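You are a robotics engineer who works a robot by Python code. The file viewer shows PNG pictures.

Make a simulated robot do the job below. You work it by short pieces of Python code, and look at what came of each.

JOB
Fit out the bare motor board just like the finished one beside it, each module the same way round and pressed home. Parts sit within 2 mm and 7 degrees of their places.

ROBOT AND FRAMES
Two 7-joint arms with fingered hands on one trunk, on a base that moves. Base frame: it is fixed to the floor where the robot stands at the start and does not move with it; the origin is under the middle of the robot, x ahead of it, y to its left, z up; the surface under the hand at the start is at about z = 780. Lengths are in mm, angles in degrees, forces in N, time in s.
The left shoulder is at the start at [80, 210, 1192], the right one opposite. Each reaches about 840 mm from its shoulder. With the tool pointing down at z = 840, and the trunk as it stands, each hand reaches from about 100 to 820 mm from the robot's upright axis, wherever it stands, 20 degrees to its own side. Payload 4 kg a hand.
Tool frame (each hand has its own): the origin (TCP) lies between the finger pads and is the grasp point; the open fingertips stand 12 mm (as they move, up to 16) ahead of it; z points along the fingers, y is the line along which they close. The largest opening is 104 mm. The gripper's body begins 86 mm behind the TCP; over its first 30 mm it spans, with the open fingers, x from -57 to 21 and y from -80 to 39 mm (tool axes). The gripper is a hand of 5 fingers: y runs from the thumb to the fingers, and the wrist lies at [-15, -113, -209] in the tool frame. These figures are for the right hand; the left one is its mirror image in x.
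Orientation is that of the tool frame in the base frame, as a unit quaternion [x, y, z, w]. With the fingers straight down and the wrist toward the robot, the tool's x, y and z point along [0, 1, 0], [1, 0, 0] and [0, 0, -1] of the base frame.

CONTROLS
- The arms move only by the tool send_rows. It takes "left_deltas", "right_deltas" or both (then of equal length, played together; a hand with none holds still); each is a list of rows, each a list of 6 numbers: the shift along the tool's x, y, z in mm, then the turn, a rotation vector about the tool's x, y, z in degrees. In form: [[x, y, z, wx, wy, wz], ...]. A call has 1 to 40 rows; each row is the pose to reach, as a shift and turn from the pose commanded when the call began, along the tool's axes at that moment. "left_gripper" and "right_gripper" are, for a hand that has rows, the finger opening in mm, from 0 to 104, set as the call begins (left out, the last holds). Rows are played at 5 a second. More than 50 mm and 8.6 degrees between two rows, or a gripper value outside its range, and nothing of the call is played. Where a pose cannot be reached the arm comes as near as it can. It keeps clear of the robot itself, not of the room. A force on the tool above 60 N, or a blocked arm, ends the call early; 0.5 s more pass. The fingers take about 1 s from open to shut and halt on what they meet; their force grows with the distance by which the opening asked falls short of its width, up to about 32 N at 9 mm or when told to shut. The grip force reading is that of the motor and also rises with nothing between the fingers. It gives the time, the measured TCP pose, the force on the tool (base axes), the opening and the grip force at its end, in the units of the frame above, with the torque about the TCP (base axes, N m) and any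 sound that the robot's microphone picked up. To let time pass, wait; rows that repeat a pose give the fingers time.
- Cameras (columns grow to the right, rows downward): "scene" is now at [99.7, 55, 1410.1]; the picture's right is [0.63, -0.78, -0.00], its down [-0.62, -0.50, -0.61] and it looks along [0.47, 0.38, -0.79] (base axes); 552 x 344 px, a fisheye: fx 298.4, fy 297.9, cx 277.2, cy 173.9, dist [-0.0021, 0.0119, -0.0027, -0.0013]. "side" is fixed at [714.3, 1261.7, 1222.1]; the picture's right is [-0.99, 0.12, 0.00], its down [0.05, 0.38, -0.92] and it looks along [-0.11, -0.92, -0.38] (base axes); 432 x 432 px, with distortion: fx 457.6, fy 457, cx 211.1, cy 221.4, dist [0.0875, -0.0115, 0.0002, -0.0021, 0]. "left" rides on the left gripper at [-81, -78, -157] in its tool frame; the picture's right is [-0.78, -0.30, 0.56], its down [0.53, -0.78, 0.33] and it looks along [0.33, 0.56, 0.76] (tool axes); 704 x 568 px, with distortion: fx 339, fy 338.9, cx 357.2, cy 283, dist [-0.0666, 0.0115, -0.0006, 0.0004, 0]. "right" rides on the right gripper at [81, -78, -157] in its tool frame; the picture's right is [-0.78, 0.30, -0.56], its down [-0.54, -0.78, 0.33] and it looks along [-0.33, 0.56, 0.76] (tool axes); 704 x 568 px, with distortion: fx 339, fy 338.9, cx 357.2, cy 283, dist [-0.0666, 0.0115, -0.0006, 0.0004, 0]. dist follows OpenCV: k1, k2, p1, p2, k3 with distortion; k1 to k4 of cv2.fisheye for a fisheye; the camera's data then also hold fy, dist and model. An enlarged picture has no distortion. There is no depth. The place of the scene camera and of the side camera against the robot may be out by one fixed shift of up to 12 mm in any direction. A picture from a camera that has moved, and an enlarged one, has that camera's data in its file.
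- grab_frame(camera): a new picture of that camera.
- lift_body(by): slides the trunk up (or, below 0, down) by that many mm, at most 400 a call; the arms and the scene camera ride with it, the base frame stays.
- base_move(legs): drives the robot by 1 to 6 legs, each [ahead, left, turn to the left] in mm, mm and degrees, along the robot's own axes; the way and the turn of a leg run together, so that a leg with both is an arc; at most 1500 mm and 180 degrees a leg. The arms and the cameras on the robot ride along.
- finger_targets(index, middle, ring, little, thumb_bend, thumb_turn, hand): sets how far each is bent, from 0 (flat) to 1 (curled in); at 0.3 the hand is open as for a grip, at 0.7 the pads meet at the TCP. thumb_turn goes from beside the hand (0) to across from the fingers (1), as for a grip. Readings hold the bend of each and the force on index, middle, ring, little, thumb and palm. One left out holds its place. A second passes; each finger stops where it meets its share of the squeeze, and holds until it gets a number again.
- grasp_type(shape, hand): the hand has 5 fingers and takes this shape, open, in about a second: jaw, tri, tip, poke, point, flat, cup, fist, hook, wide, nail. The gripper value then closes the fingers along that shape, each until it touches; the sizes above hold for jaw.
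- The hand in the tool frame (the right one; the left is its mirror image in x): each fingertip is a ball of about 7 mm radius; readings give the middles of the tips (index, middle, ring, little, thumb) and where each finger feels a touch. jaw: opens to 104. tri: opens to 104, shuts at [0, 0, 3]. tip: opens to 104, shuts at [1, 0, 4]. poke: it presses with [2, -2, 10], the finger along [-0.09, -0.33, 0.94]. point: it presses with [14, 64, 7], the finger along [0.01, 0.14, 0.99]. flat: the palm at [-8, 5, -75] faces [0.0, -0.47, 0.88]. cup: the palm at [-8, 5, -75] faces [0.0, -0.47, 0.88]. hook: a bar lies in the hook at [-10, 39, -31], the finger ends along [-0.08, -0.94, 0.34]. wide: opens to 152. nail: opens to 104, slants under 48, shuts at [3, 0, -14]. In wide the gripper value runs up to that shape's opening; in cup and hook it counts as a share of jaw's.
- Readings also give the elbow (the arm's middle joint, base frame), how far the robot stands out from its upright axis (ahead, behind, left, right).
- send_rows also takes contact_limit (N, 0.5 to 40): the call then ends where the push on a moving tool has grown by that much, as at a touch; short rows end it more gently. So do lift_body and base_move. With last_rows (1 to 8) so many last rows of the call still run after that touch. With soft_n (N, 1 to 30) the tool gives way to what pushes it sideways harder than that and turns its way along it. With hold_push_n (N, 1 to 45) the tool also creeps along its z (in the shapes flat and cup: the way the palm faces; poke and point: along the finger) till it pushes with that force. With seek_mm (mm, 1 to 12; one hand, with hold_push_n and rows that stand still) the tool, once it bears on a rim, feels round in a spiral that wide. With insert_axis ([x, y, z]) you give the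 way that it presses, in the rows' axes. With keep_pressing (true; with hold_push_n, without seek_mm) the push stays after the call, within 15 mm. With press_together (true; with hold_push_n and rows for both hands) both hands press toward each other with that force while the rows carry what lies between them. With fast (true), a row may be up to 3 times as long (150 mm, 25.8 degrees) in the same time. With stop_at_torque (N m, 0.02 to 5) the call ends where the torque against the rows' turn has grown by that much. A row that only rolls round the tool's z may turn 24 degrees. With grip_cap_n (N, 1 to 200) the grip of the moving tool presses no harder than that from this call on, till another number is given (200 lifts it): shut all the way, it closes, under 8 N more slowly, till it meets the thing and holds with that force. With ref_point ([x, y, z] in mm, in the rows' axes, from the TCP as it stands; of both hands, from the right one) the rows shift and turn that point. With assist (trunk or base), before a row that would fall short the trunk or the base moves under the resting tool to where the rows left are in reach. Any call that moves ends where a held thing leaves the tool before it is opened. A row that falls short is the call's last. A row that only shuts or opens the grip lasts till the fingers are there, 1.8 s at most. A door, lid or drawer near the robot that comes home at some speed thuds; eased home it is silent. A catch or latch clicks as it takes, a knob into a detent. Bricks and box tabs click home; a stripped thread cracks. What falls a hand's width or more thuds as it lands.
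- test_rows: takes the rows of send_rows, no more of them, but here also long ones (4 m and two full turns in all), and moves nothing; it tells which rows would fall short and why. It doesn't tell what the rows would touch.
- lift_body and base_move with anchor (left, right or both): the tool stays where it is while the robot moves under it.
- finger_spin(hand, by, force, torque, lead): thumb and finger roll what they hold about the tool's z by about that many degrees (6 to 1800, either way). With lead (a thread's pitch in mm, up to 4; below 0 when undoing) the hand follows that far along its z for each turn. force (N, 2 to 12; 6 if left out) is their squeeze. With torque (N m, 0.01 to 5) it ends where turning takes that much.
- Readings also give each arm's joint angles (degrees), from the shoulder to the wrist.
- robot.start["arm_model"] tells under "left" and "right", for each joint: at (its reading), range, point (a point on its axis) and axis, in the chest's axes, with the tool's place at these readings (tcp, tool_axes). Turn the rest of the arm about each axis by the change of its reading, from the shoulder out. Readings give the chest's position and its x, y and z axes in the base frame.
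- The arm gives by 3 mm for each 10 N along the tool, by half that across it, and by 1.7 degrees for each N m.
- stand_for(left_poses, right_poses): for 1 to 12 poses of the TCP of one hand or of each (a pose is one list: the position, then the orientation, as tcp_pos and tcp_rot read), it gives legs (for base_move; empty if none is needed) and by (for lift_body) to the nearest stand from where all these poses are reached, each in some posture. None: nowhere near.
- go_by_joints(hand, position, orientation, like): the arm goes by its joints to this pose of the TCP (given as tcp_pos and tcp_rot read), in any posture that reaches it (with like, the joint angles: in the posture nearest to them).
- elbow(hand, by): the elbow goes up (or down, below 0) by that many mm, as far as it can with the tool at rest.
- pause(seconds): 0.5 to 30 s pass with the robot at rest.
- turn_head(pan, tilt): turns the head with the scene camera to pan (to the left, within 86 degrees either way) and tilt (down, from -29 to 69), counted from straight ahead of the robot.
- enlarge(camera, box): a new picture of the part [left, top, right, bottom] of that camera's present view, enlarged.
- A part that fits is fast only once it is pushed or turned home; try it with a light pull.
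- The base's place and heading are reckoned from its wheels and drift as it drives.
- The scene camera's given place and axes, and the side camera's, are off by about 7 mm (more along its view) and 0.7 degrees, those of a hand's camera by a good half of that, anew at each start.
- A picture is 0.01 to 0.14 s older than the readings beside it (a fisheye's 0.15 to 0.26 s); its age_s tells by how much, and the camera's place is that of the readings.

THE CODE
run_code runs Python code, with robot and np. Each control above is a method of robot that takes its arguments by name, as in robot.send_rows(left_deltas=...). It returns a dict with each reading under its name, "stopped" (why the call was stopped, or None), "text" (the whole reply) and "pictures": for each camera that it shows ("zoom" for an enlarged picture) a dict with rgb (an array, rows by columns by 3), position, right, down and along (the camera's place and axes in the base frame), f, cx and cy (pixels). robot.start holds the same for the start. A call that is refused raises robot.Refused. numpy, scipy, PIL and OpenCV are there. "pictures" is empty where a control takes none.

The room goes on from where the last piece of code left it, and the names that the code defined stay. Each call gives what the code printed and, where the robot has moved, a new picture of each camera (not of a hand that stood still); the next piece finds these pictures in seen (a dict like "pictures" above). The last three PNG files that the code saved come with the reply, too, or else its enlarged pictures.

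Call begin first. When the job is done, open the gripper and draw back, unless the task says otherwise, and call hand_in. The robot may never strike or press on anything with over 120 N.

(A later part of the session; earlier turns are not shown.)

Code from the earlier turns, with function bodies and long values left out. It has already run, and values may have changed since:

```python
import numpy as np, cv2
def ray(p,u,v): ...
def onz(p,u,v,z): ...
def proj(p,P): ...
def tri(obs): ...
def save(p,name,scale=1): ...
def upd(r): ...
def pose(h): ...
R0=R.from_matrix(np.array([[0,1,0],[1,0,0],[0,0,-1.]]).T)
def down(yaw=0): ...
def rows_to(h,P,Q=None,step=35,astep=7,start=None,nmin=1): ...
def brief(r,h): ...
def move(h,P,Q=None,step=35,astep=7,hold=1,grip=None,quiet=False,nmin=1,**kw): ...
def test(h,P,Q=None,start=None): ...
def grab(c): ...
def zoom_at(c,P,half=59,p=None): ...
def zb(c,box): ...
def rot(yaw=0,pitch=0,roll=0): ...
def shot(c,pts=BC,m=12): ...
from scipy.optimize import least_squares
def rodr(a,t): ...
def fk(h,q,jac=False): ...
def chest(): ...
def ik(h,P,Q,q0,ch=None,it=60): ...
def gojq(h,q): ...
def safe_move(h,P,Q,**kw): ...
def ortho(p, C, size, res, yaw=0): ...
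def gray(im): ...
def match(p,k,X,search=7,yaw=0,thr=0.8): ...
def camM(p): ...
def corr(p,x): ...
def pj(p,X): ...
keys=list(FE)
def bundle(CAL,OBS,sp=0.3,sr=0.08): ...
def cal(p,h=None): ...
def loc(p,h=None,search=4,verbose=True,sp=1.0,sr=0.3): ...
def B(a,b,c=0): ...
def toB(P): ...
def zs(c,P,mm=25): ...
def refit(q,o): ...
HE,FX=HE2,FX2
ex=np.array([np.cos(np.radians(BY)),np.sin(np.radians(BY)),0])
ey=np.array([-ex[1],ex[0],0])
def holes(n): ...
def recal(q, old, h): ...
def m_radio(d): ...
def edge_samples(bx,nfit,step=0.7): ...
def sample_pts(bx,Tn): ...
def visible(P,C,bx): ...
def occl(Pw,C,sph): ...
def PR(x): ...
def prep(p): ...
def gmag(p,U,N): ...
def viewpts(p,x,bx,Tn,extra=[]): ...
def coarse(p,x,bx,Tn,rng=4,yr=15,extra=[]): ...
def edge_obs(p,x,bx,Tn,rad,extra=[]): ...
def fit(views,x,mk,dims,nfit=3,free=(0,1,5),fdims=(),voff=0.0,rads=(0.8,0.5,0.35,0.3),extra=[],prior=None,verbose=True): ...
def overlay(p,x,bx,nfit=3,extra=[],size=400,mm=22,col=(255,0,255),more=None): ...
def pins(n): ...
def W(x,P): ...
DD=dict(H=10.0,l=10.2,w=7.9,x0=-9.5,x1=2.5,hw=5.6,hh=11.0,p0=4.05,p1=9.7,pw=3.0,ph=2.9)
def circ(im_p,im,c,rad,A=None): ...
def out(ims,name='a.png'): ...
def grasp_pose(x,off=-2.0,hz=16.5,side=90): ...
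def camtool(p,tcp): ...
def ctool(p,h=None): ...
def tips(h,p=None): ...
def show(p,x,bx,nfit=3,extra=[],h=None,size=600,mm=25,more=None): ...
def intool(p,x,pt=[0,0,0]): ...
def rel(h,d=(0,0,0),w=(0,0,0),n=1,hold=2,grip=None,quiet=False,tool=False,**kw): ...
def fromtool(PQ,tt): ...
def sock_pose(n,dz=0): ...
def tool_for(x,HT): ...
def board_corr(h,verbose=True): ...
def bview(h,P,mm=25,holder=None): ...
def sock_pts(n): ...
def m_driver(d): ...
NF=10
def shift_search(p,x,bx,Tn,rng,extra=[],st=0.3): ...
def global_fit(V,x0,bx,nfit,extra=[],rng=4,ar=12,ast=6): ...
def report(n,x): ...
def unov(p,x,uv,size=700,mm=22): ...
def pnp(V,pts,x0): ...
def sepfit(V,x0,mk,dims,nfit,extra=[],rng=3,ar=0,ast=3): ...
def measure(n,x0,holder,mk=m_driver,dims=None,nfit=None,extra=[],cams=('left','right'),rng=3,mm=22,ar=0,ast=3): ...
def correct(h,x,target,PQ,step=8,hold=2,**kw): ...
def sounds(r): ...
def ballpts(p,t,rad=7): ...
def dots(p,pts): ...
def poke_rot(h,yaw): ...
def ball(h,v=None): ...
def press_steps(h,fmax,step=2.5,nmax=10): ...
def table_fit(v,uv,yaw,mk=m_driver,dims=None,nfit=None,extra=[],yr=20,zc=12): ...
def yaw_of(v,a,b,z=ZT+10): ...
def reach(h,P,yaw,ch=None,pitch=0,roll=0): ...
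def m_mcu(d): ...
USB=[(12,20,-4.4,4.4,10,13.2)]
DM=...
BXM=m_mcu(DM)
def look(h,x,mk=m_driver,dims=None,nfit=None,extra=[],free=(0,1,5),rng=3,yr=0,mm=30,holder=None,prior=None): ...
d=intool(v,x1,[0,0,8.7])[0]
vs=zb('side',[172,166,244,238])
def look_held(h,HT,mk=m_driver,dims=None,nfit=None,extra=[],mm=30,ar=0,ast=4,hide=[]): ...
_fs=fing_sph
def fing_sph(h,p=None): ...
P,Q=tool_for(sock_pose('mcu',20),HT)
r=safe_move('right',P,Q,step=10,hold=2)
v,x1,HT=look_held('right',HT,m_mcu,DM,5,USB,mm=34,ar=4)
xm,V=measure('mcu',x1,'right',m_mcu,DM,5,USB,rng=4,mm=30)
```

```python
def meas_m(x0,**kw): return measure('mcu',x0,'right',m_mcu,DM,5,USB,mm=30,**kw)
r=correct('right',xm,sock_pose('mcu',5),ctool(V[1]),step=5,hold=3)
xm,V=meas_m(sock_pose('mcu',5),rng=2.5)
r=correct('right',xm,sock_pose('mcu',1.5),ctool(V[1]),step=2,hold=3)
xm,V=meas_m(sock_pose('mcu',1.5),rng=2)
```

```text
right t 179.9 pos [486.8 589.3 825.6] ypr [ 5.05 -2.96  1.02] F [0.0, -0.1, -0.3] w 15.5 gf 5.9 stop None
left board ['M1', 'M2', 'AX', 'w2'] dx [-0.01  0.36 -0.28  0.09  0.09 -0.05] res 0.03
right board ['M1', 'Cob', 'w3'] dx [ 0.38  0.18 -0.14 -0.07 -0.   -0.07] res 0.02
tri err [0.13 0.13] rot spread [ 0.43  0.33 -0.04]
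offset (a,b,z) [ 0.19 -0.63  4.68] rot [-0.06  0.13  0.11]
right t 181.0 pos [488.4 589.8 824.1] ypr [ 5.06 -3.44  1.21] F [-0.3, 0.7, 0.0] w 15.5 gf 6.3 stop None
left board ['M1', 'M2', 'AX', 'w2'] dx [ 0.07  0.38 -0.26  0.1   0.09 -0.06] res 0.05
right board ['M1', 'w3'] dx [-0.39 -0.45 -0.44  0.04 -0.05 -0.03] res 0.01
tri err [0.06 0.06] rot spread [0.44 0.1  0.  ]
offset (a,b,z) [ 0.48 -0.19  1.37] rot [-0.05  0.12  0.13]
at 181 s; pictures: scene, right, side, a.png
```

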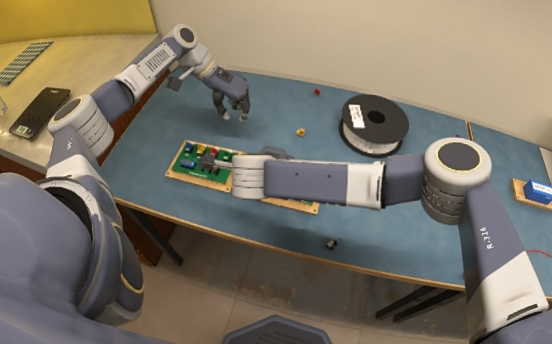

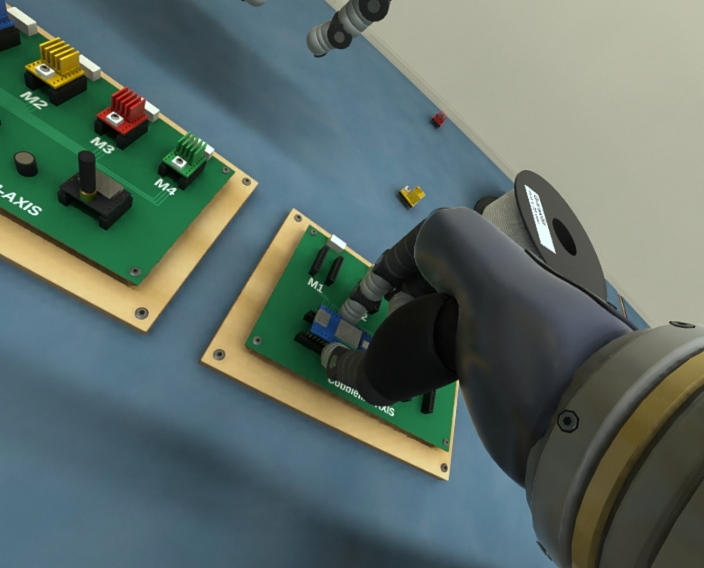

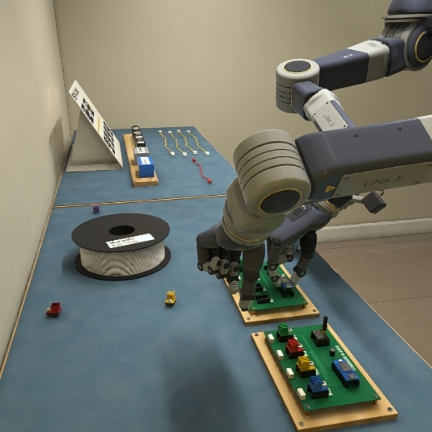

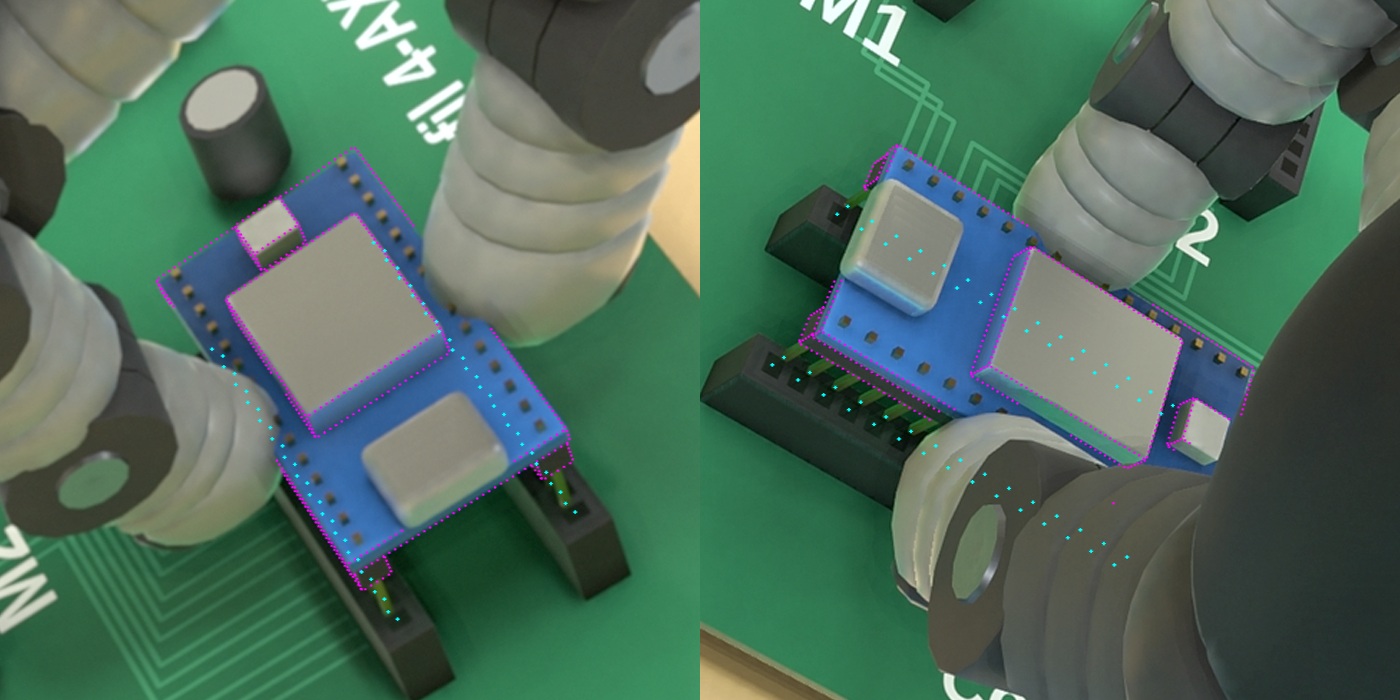

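```python
def board_corr(h,verbose=False):
    z=shot(h); q=cal(z)
    o={k:match(q,k,FX[k],5,thr=0.8 if k[0] not in 'sw' else 0.6) for k in keys}; o={k:v[0] for k,v in o.items() if v is not None}
    for it in range(3):
        X=np.array([FX[k] for k in o]); U=np.array(list(o.values())); sg=np.array([0.15 if k[0] not in 'sw' else 0.4 for k in o])[:,None]
        s=least_squares(lambda x: np.r_[((pj(corr(q,x),X)-U)/sg).ravel(),x/np.array([1.2]*3+[0.25]*3)],np.zeros(6),loss='soft_l1')
        e=np.linalg.norm(pj(corr(q,s.x),X)-U,axis=1)
        if e.max()<1.2: break
        o.pop(list(o)[e.argmax()])
    print(h,'board',list(o),'dx',s.x,'res',e.max().round(2))
    return s.x
def step_down(h,n,step=1.5,fmax=5,lat=(0,0)):
    for i in range(n):
        r=rel(h,np.array([0,0,-step])+lat[0]*ex+lat[1]*ey,n=2,hold=3,quiet=True); f=np.array(r[h+'_mean force']); print(r[h+'_tcp_pos'],f,r[h+'_finger forces'][0],r[h+'_finger forces'][4],sounds(r),r['stopped'])
        if f[2]>fmax or r['stopped']: break
r=rel('right',-0.45*ex+0.19*ey+[0,0,-0.5],hold=2)
step_down('right',2,1.3,2.5)
xm,V=meas_m(sock_pose('mcu',-0.5),rng=2)
```

```text
right t 181.7 pos [486.2 589.1 820.8] ypr [ 5.06 -3.44  1.21] F [0.5, -0.3, 0.2] w 15.5 gf 5.2 stop None
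[487.9, 588.3, 821.4] [1.35 0.11 0.51] 6.0 4.2 [] None
[486.9, 589.9, 819.6] [0.71 0.5  1.32] 5.4 4.8 [] None
left board ['M1', 'M2', 's4', 'w2'] dx [ 0.24  0.17 -0.31  0.08  0.04 -0.01] res 0.08
right board ['M1', 's1', 's3', 's4', 'w3'] dx [ 0.11  0.02  0.13  0.04 -0.08  0.  ] res 0.24
tri err [0.11 0.11] rot spread [ 0.36  0.17 -0.06]
offset (a,b,z) [-0.11 -0.36  0.62] rot [ 1.78 -3.94  1.54]
at 184 s; pictures: scene, side, a.png
```

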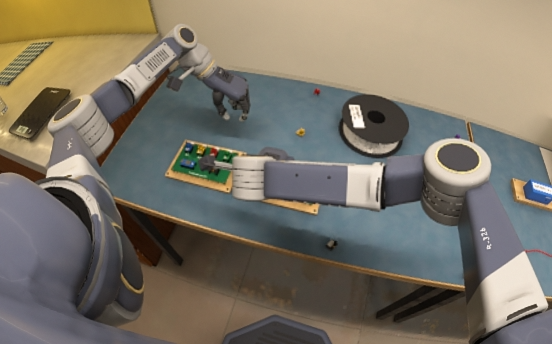

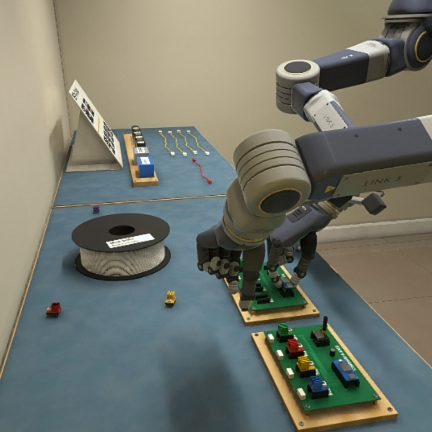

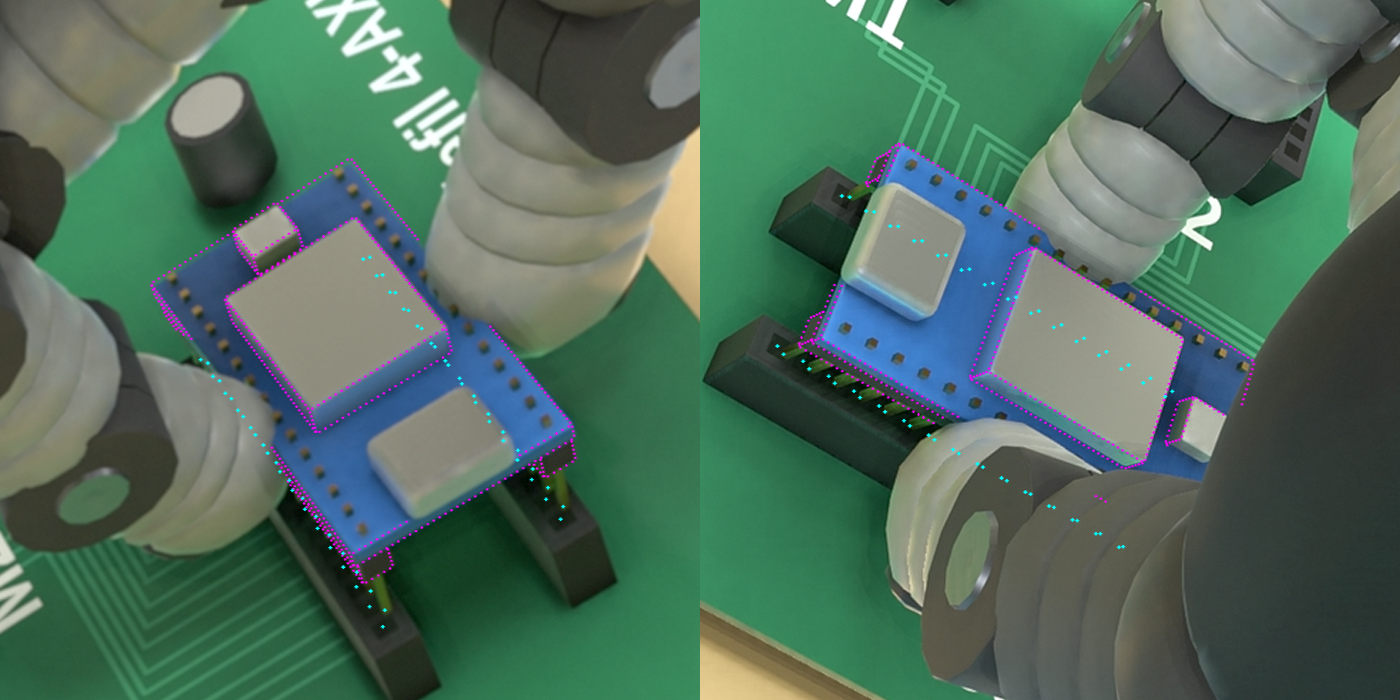

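```python
r=rel('right',0.8*ex+0.55*ey,hold=3); print(r['right_mean force'])
step_down('right',2,1.3,3.5)
xm,V=meas_m(sock_pose('mcu',-0.5),rng=2,ar=3)
```

```text
right t 184.8 pos [488.5 591.4 819.6] ypr [ 5.06 -3.27  1.2 ] F [-1.4, -0.1, -0.3] w 17.6 gf 6.1 stop None
[-0.99, -0.09, 0.17]
[488.3, 591.2, 817.2] [-0.01 -0.29  1.15] 4.9 4.7 [] None
[486.3, 590.4, 817.2] [1.12 0.3  2.45] 5.5 4.4 [] None
left board ['M1', 'M2', 's4', 'w2'] dx [ 0.32  0.17 -0.21  0.08  0.04 -0.  ] res 0.12
right board ['M1', 's3', 's4', 'w3'] dx [ 0.1  -0.07 -0.59  0.04 -0.    0.05] res 0.41
tri err [0.16 0.16] rot spread [0.75 0.01 0.17]
offset (a,b,z) [-0.07 -0.59 -0.38] rot [-5.3  -2.08 -0.28]
at 187 s; pictures: scene, side, a.png
```

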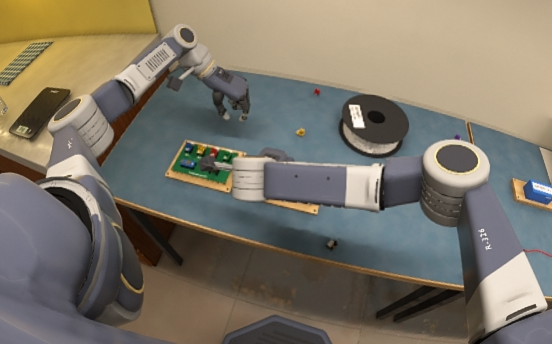

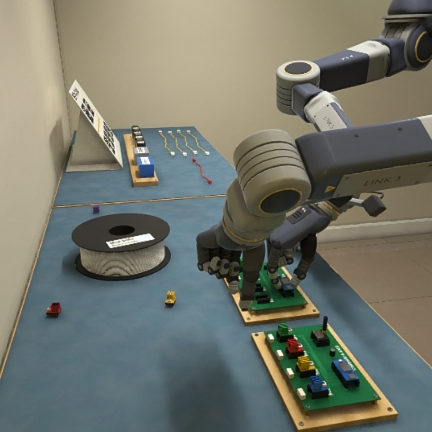

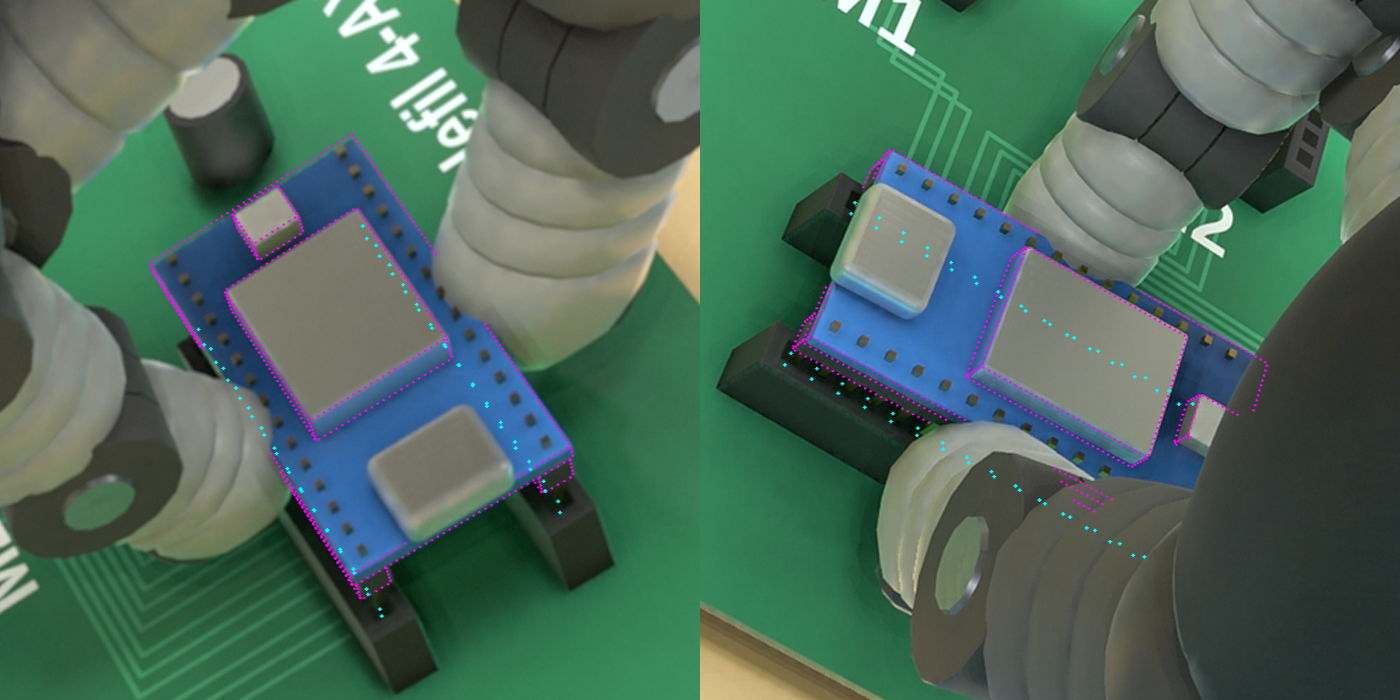

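```python
r=rel('right',0.3*ex+0.5*ey+[0,0,1.2],hold=3); print(r['right_mean force'])
xm,V=meas_m(xm,rng=2,ar=3)
```

```text
right t 187.9 pos [486.8 590.5 817.5] ypr [ 4.98 -3.52  1.13] F [-1.3, 0.3, 0.5] w 18.2 gf 6.0 stop None
[0.38, 0.05, 0.98]
left board ['M1', 'M2', 's4', 'w2'] dx [ 0.14  0.15 -0.28  0.07  0.04  0.  ] res 0.08
right board ['M1', 's1', 's3', 's4', 'w3'] dx [ 0.16  1.13  1.41 -0.02 -0.04  0.03] res 0.33
tri err [0.15 0.15] rot spread [0.81 0.14 0.15]
offset (a,b,z) [-0.01 -0.68 -0.48] rot [-5.22 -2.09 -0.32]
at 188 s; pictures: scene, side, a.png
```

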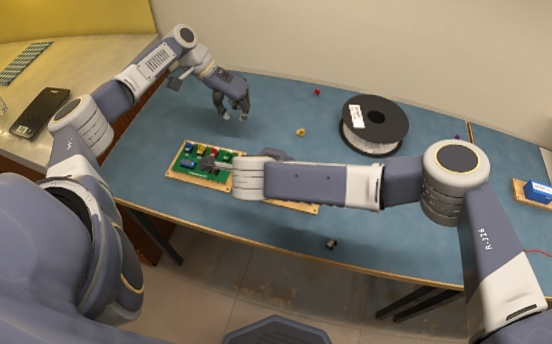

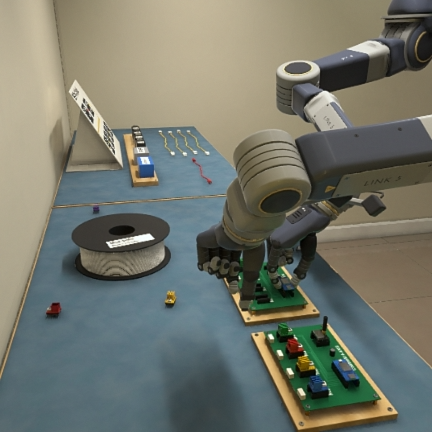

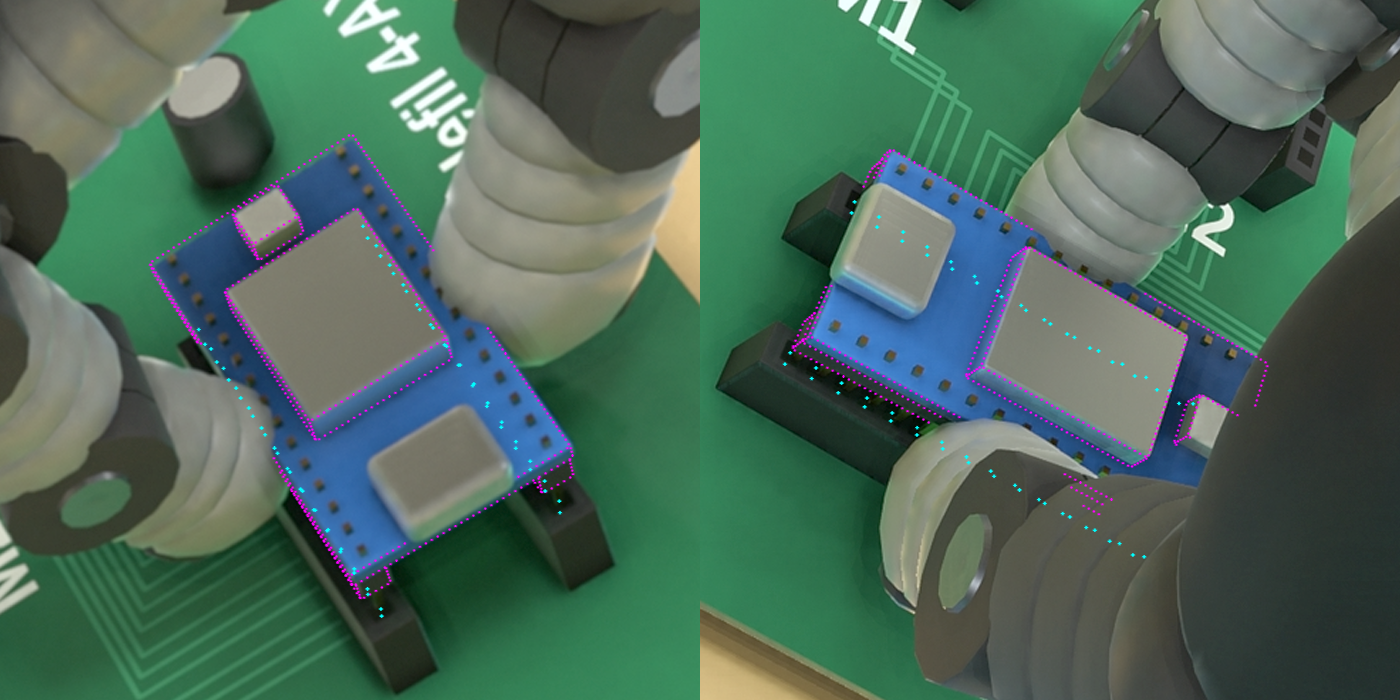

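```python
r=rel('right',0.2*ex+1.3*ey,[1.5,0,0],hold=3); print(r['right_mean force'])
xm,V=meas_m(xm,rng=2,ar=3)
```

```text
right t 188.8 pos [487.4 592.9 817.3] ypr [ 4.95 -3.29  2.74] F [-0.8, -1.8, -1.3] w 17.8 gf 6.2 stop None
[-0.13, -0.32, -0.35]
left board ['M1', 'M2', 's4', 'w2'] dx [ 0.25  0.2  -0.17  0.09  0.06 -0.01] res 0.15
right board ['M1', 's1', 's3', 's4', 'w3'] dx [ 0.16 -0.12 -0.41  0.07 -0.02 -0.03] res 0.31
tri err [0.02 0.02] rot spread [ 1.54  0.45 -0.17]
offset (a,b,z) [-0.21 -0.39 -0.28] rot [-12.72  -2.48  -0.52]
at 189 s; pictures: scene, side, a.png
```

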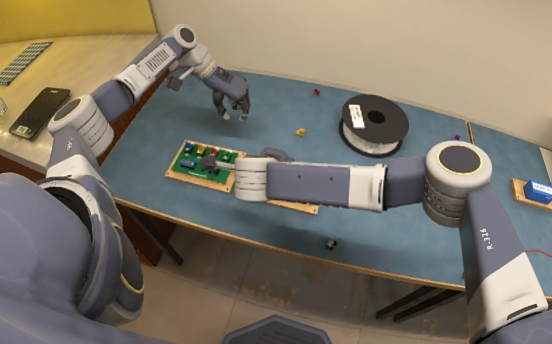

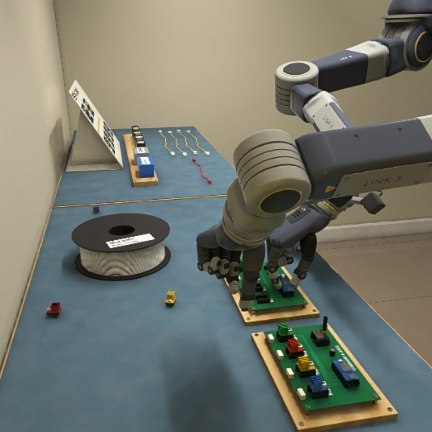

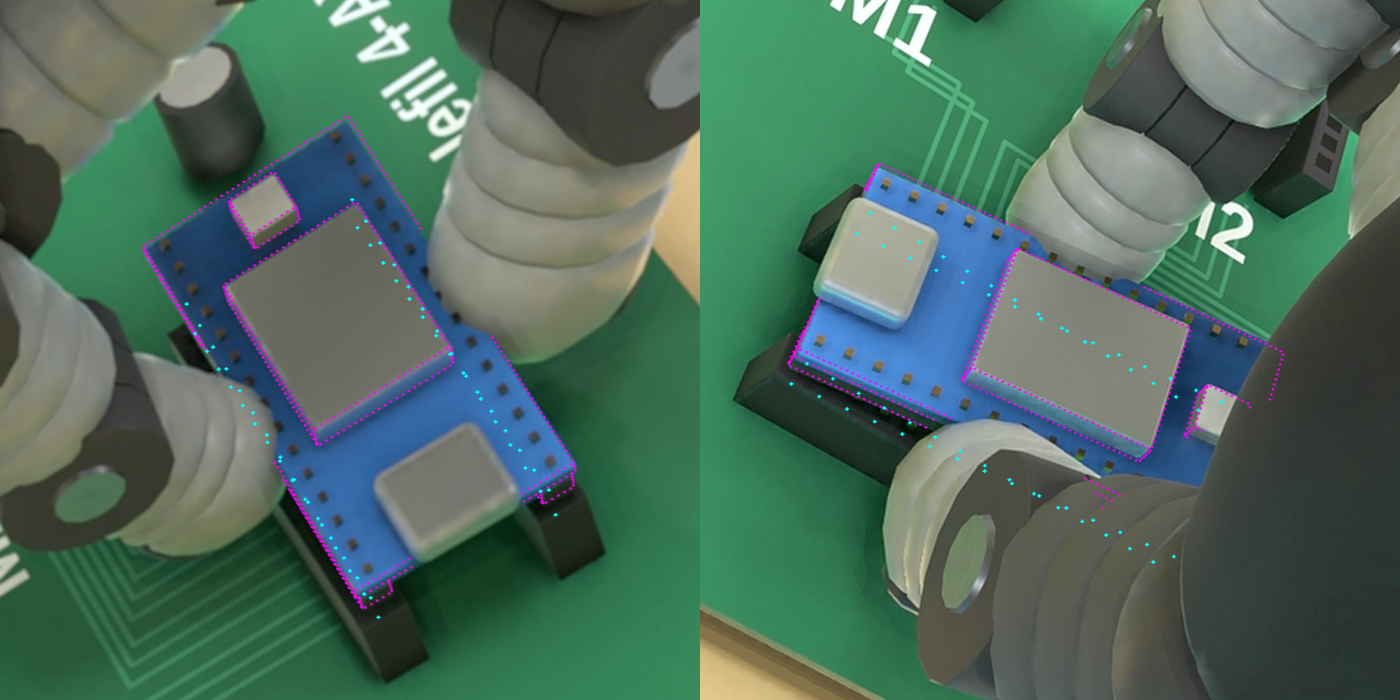

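```python
def level(h,x,gz,dz=0,gain=1.0):
    t,M=PR(x); top=M@[0,0,gz]; d=-np.r_[top[:2],0]*gain+[0,0,dz]; print('shift',d)
    r=rel(h,d,n=2,hold=3,quiet=True); print(r[h+'_mean force'],sounds(r)); return r
r=level('right',xm,9.2,0,0.9)
x0=sock_pose('mcu',-0.4); x0[4]=4
xm,V=meas_m(x0,rng=2,ar=5,ast=5)
```

```text
shift [ 0.35 -1.82  0.  ]
[0.17, -0.28, 0.43] []
left board ['M1', 'M2', 's4', 'w2'] dx [ 0.27  0.18 -0.2   0.09  0.04  0.  ] res 0.12
right board ['M1', 's1', 's3', 's4', 'w3'] dx [ 0.08  0.31 -0.47  0.03 -0.03 -0.02] res 0.33
tri err [0.13 0.13] rot spread [0.73 0.44 0.09]
offset (a,b,z) [-0.02 -0.56 -0.39] rot [-2.28 -2.32  0.1 ]
at 190 s; pictures: scene, side, a.png
```

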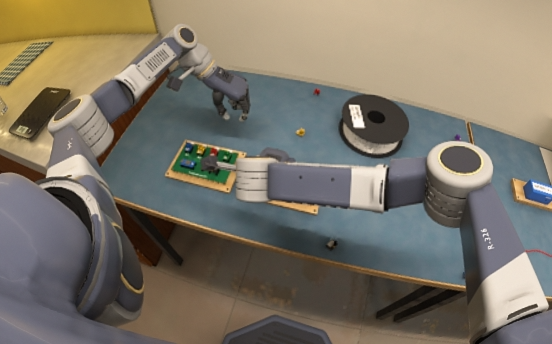

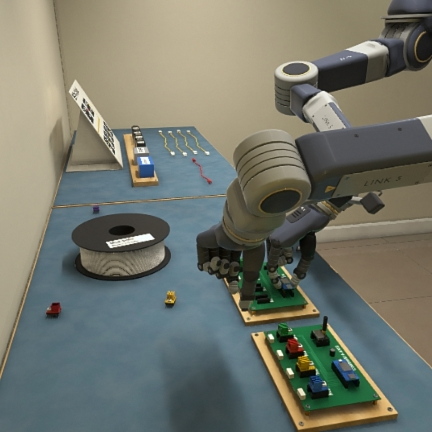

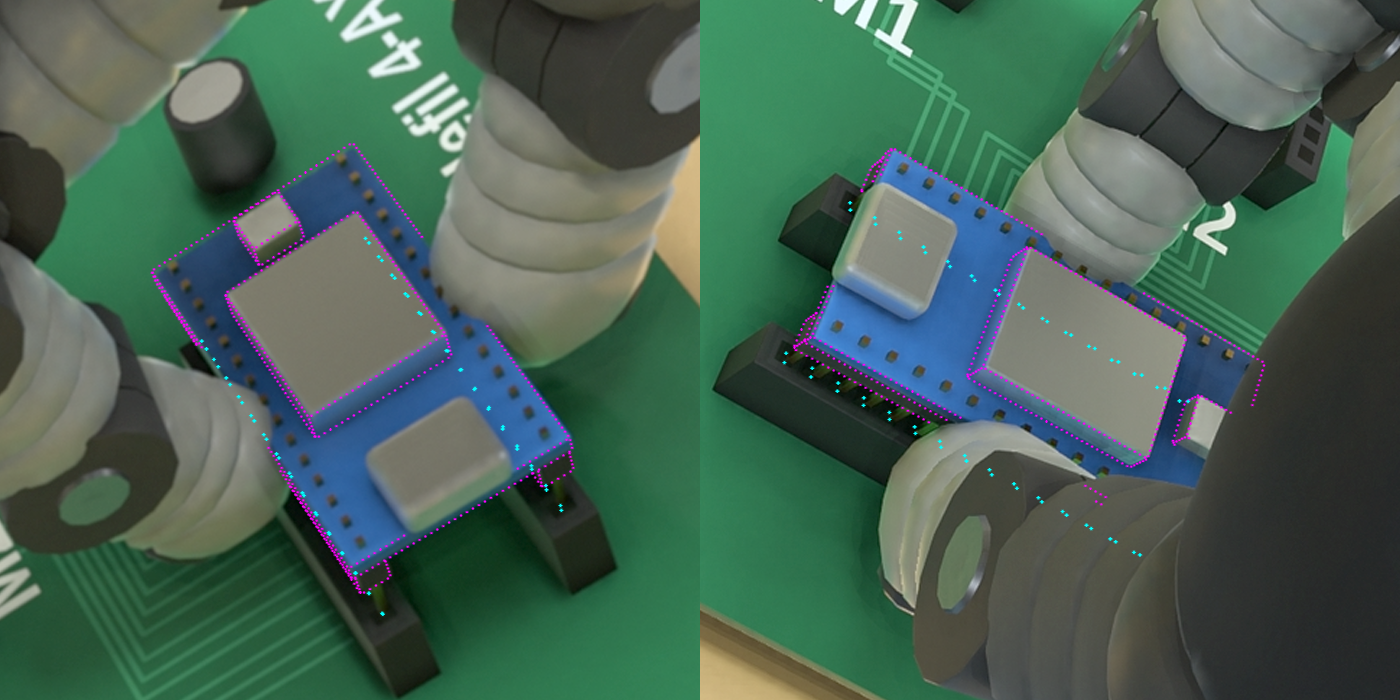

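```python
r=level('right',xm,9.2,-1.5,0.8)
step_down('right',2,1.4,4.5)
xm,V=meas_m(sock_pose('mcu',-1.5),rng=2.5,ar=4,ast=4)
```

```text
shift [ 0.3  -0.29 -1.5 ]
[-0.08, 0.28, 2.15] []
[488.2, 590.8, 816.9] [-0.42  0.02  3.07] 4.4 4.9 [] None
[488.4, 591.2, 813.9] [-0.49  0.24  2.36] 3.8 4.9 [] None
left board ['M1', 'M2', 's4', 'w2'] dx [ 0.11  0.12 -0.22  0.08  0.05  0.02] res 0.26
right board ['M1', 's1', 's3', 's4', 'w3'] dx [-0.01 -0.13  0.77  0.03 -0.07  0.01] res 0.32
tri err [0.04 0.04] rot spread [ 2.13  0.43 -0.1 ]
offset (a,b,z) [-0.05 -0.39 -0.67] rot [-10.34  -0.46  -0.12]
at 193 s; pictures: scene, right, side, a.png
```

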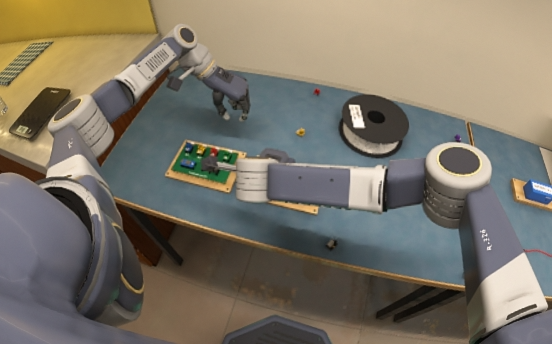

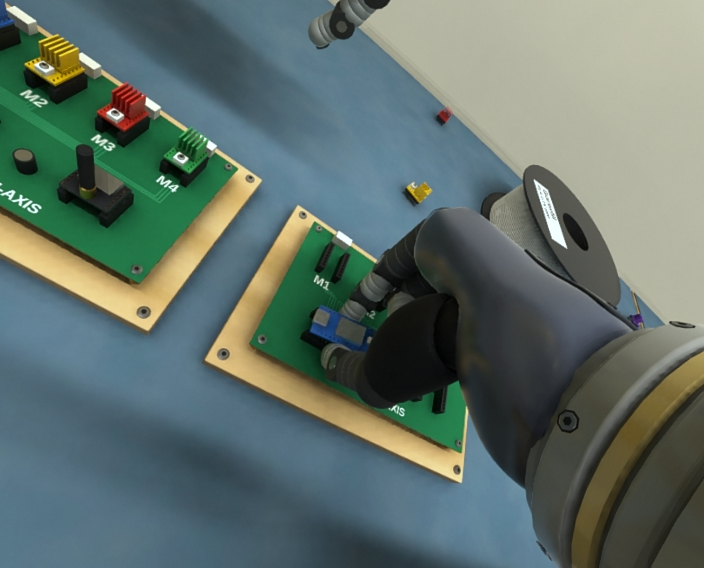

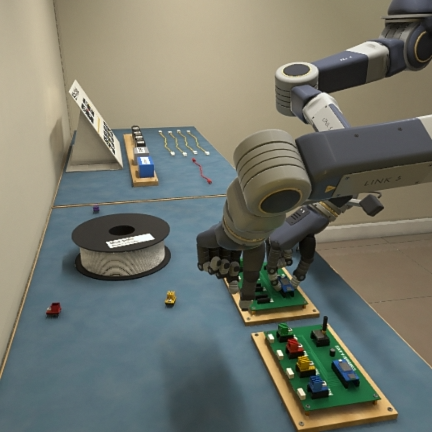

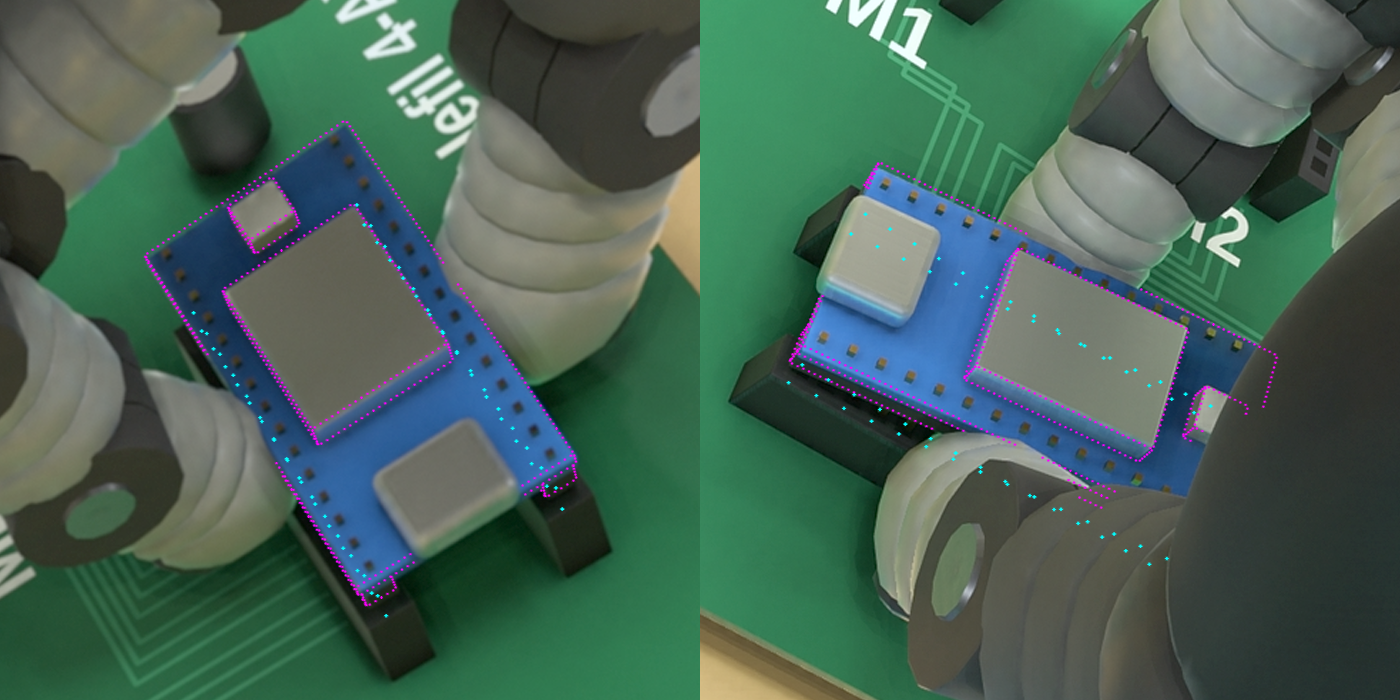

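```python
t,M=PR(xm); print('tips in module',(tips('right',V[1])[[0,4]]-t)@M)
r=level('right',xm,7,1.5,1.0)
xm,V=meas_m(np.r_[xm[:3],0,4,xm[5]],rng=2.5,ar=6,ast=6)
t,M=PR(xm); print('tips in module',(tips('right',V[1])[[0,4]]-t)@M)
```

```text
tips in module [[  0.45 -13.76   3.56]
 [ -0.36  13.45   2.71]]
shift [ 0.05 -1.26  1.5 ]
[0.49, 1.39, 0.68] []
left board ['M1', 'M2', 's4', 'w2'] dx [ 0.29  0.18 -0.23  0.08  0.03  0.01] res 0.11
right board ['M1', 's1', 's3', 's4', 'w3'] dx [ 0.18  0.47 -0.08 -0.08 -0.03  0.07] res 0.39
tri err [0.11 0.11] rot spread [0.44 0.02 0.14]
offset (a,b,z) [-0.04 -0.57 -0.68] rot [ 1.98 -0.49 -0.48]
tips in module [[ -1.58 -13.61   3.91]
 [ -0.3   14.64   3.93]]
at 194 s; pictures: scene, side, a.png
```

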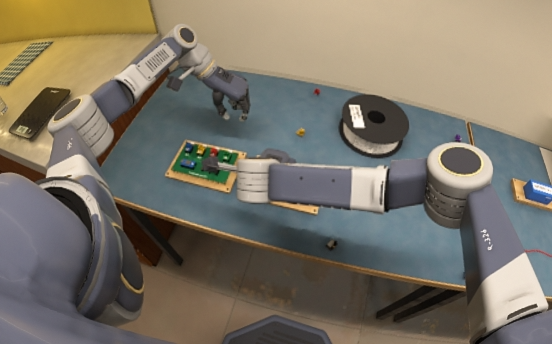

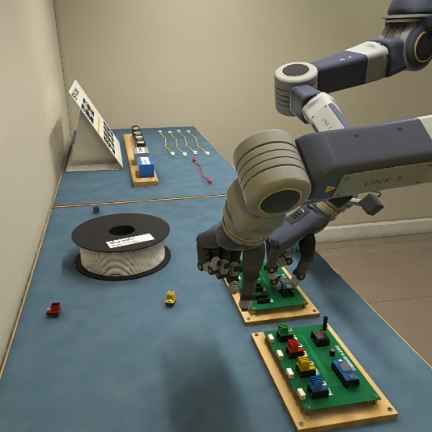

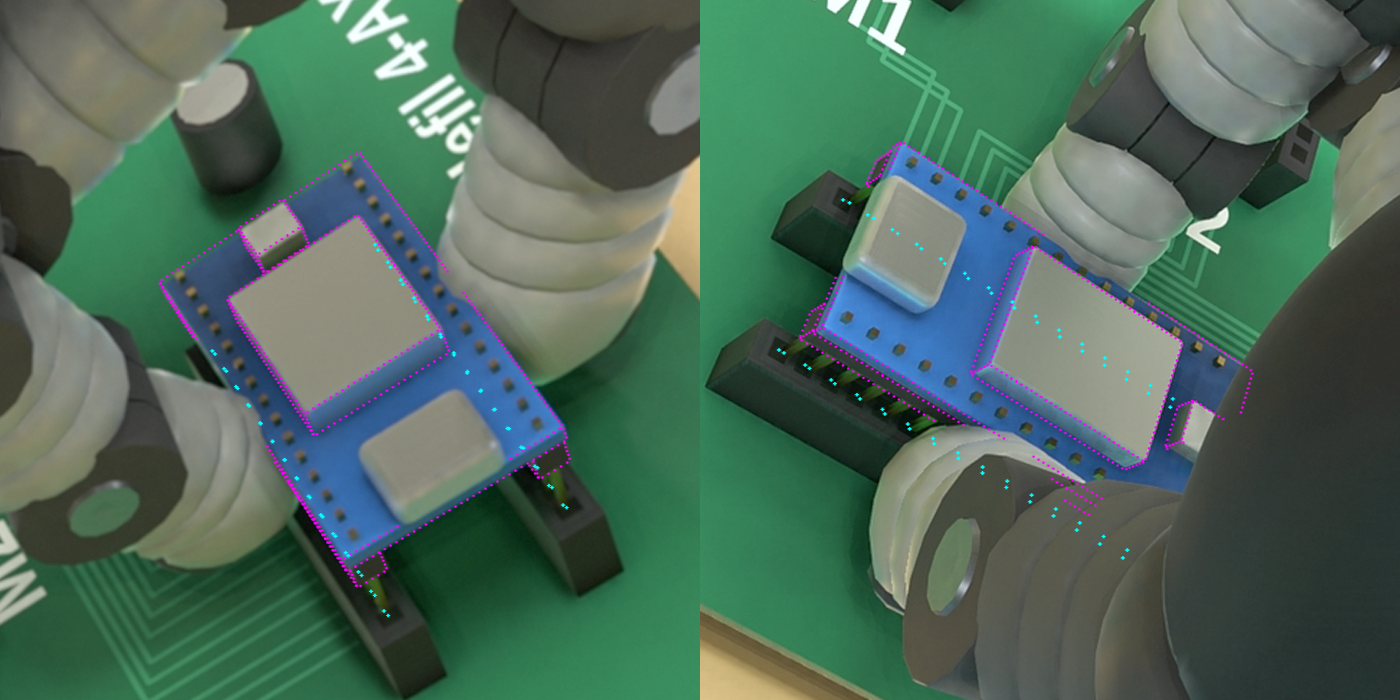

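```python
r=rel('right',0.3*ey+0.15*ex+[0,0,0.3],hold=3); print(r['right_mean force'])
r=rel('right',hold=4,grip=30); print(r['right_mean force'],r['right_fingertips'],sounds(r))
xm,V=meas_m(xm,rng=2.5,ar=5,ast=5)
```

```text
right t 195.2 pos [488.  589.1 815.1] ypr [ 4.95 -3.29  2.74] F [0.4, 1.5, 0.6] w 18.2 gf 5.9 stop None
[0.44, 1.47, 0.19]
right t 197.2 pos [488.1 589.4 815.5] ypr [ 4.95 -3.29  2.74] F [0.5, 0.1, 0.1] w 30.7 gf 0.0 stop None
[0.24, 0.22, 0.17] [[0.9, 21.6, 4.5], [-8.6, -4.7, -46.3], [-25.8, -6.5, -56.4], [-36.7, -8.6, -61.3], [0.1, -23.1, 2.0]] []
left board ['M1', 'AX', 's4', 'w2'] dx [ 0.07  0.52 -0.17  0.11  0.09 -0.07] res 0.15
right board ['M1', 's1', 's3', 's4', 'w3'] dx [ 0.17  0.49 -0.08 -0.06 -0.04  0.07] res 0.38
tri err [0.73 0.73] rot spread [ 7.57  1.11 -0.78]
offset (a,b,z) [ 0.1   0.87 -2.11] rot [-7.66 -0.86 -1.47]
at 197 s; pictures: scene, right, side, a.png
```

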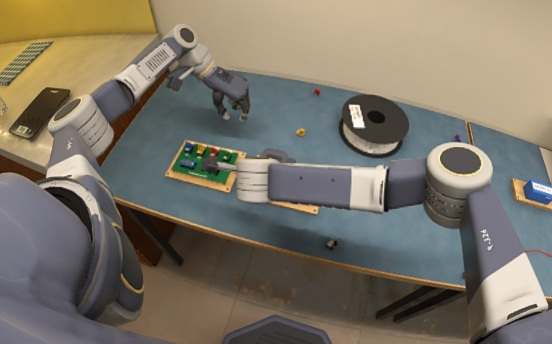

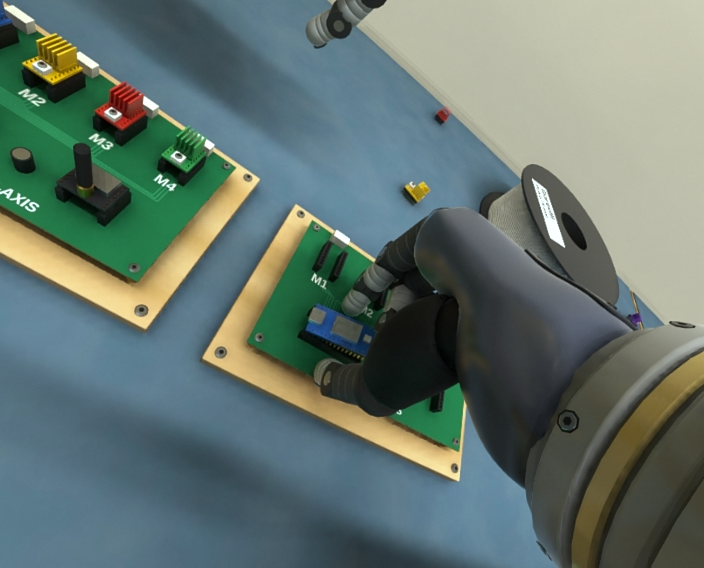

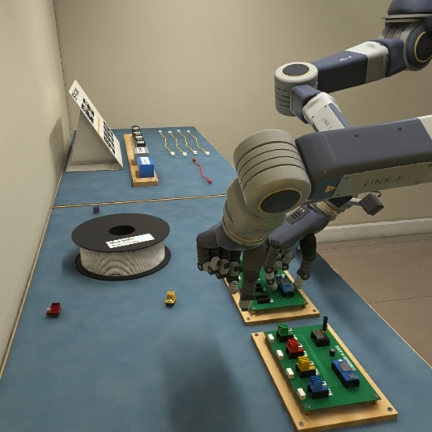

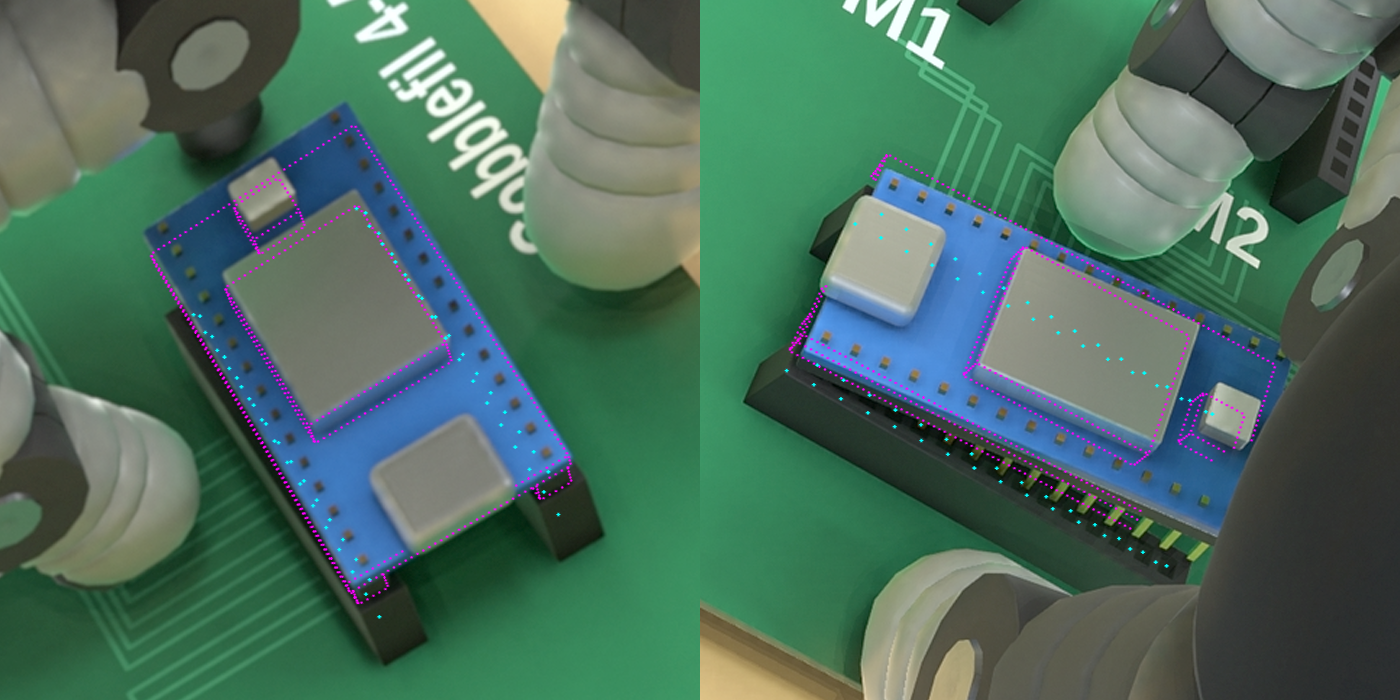

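```python
r=rel('right',[0,0,30],n=4,hold=2)
x0=sock_pose('mcu',-0.6); x0[4]=15
xm,V=meas_m(x0,rng=2.5,ar=3,ast=3)
```

```text
right t 198.5 pos [486.6 590.3 846.9] ypr [ 4.95 -3.29  2.74] F [-0.8, 0.3, -0.8] w 30.7 gf 0.1 stop None
left board ['M1', 'M2', 'Cob', 'AX', 's4', 'w2'] dx [ 0.04  0.48 -0.12  0.12  0.09 -0.06] res 0.15
right board ['M1', 'M2', 's1', 's3', 's4', 'w3'] dx [-0.57 -0.07  0.29  0.05 -0.06  0.05] res 0.29
tri err [0.07 0.07] rot spread [ 0.34  0.34 -0.18]
offset (a,b,z) [-0.05 -0.63 -0.72] rot [-15.16  -1.73  -0.97]
at 199 s; pictures: scene, right, side, a.png
```

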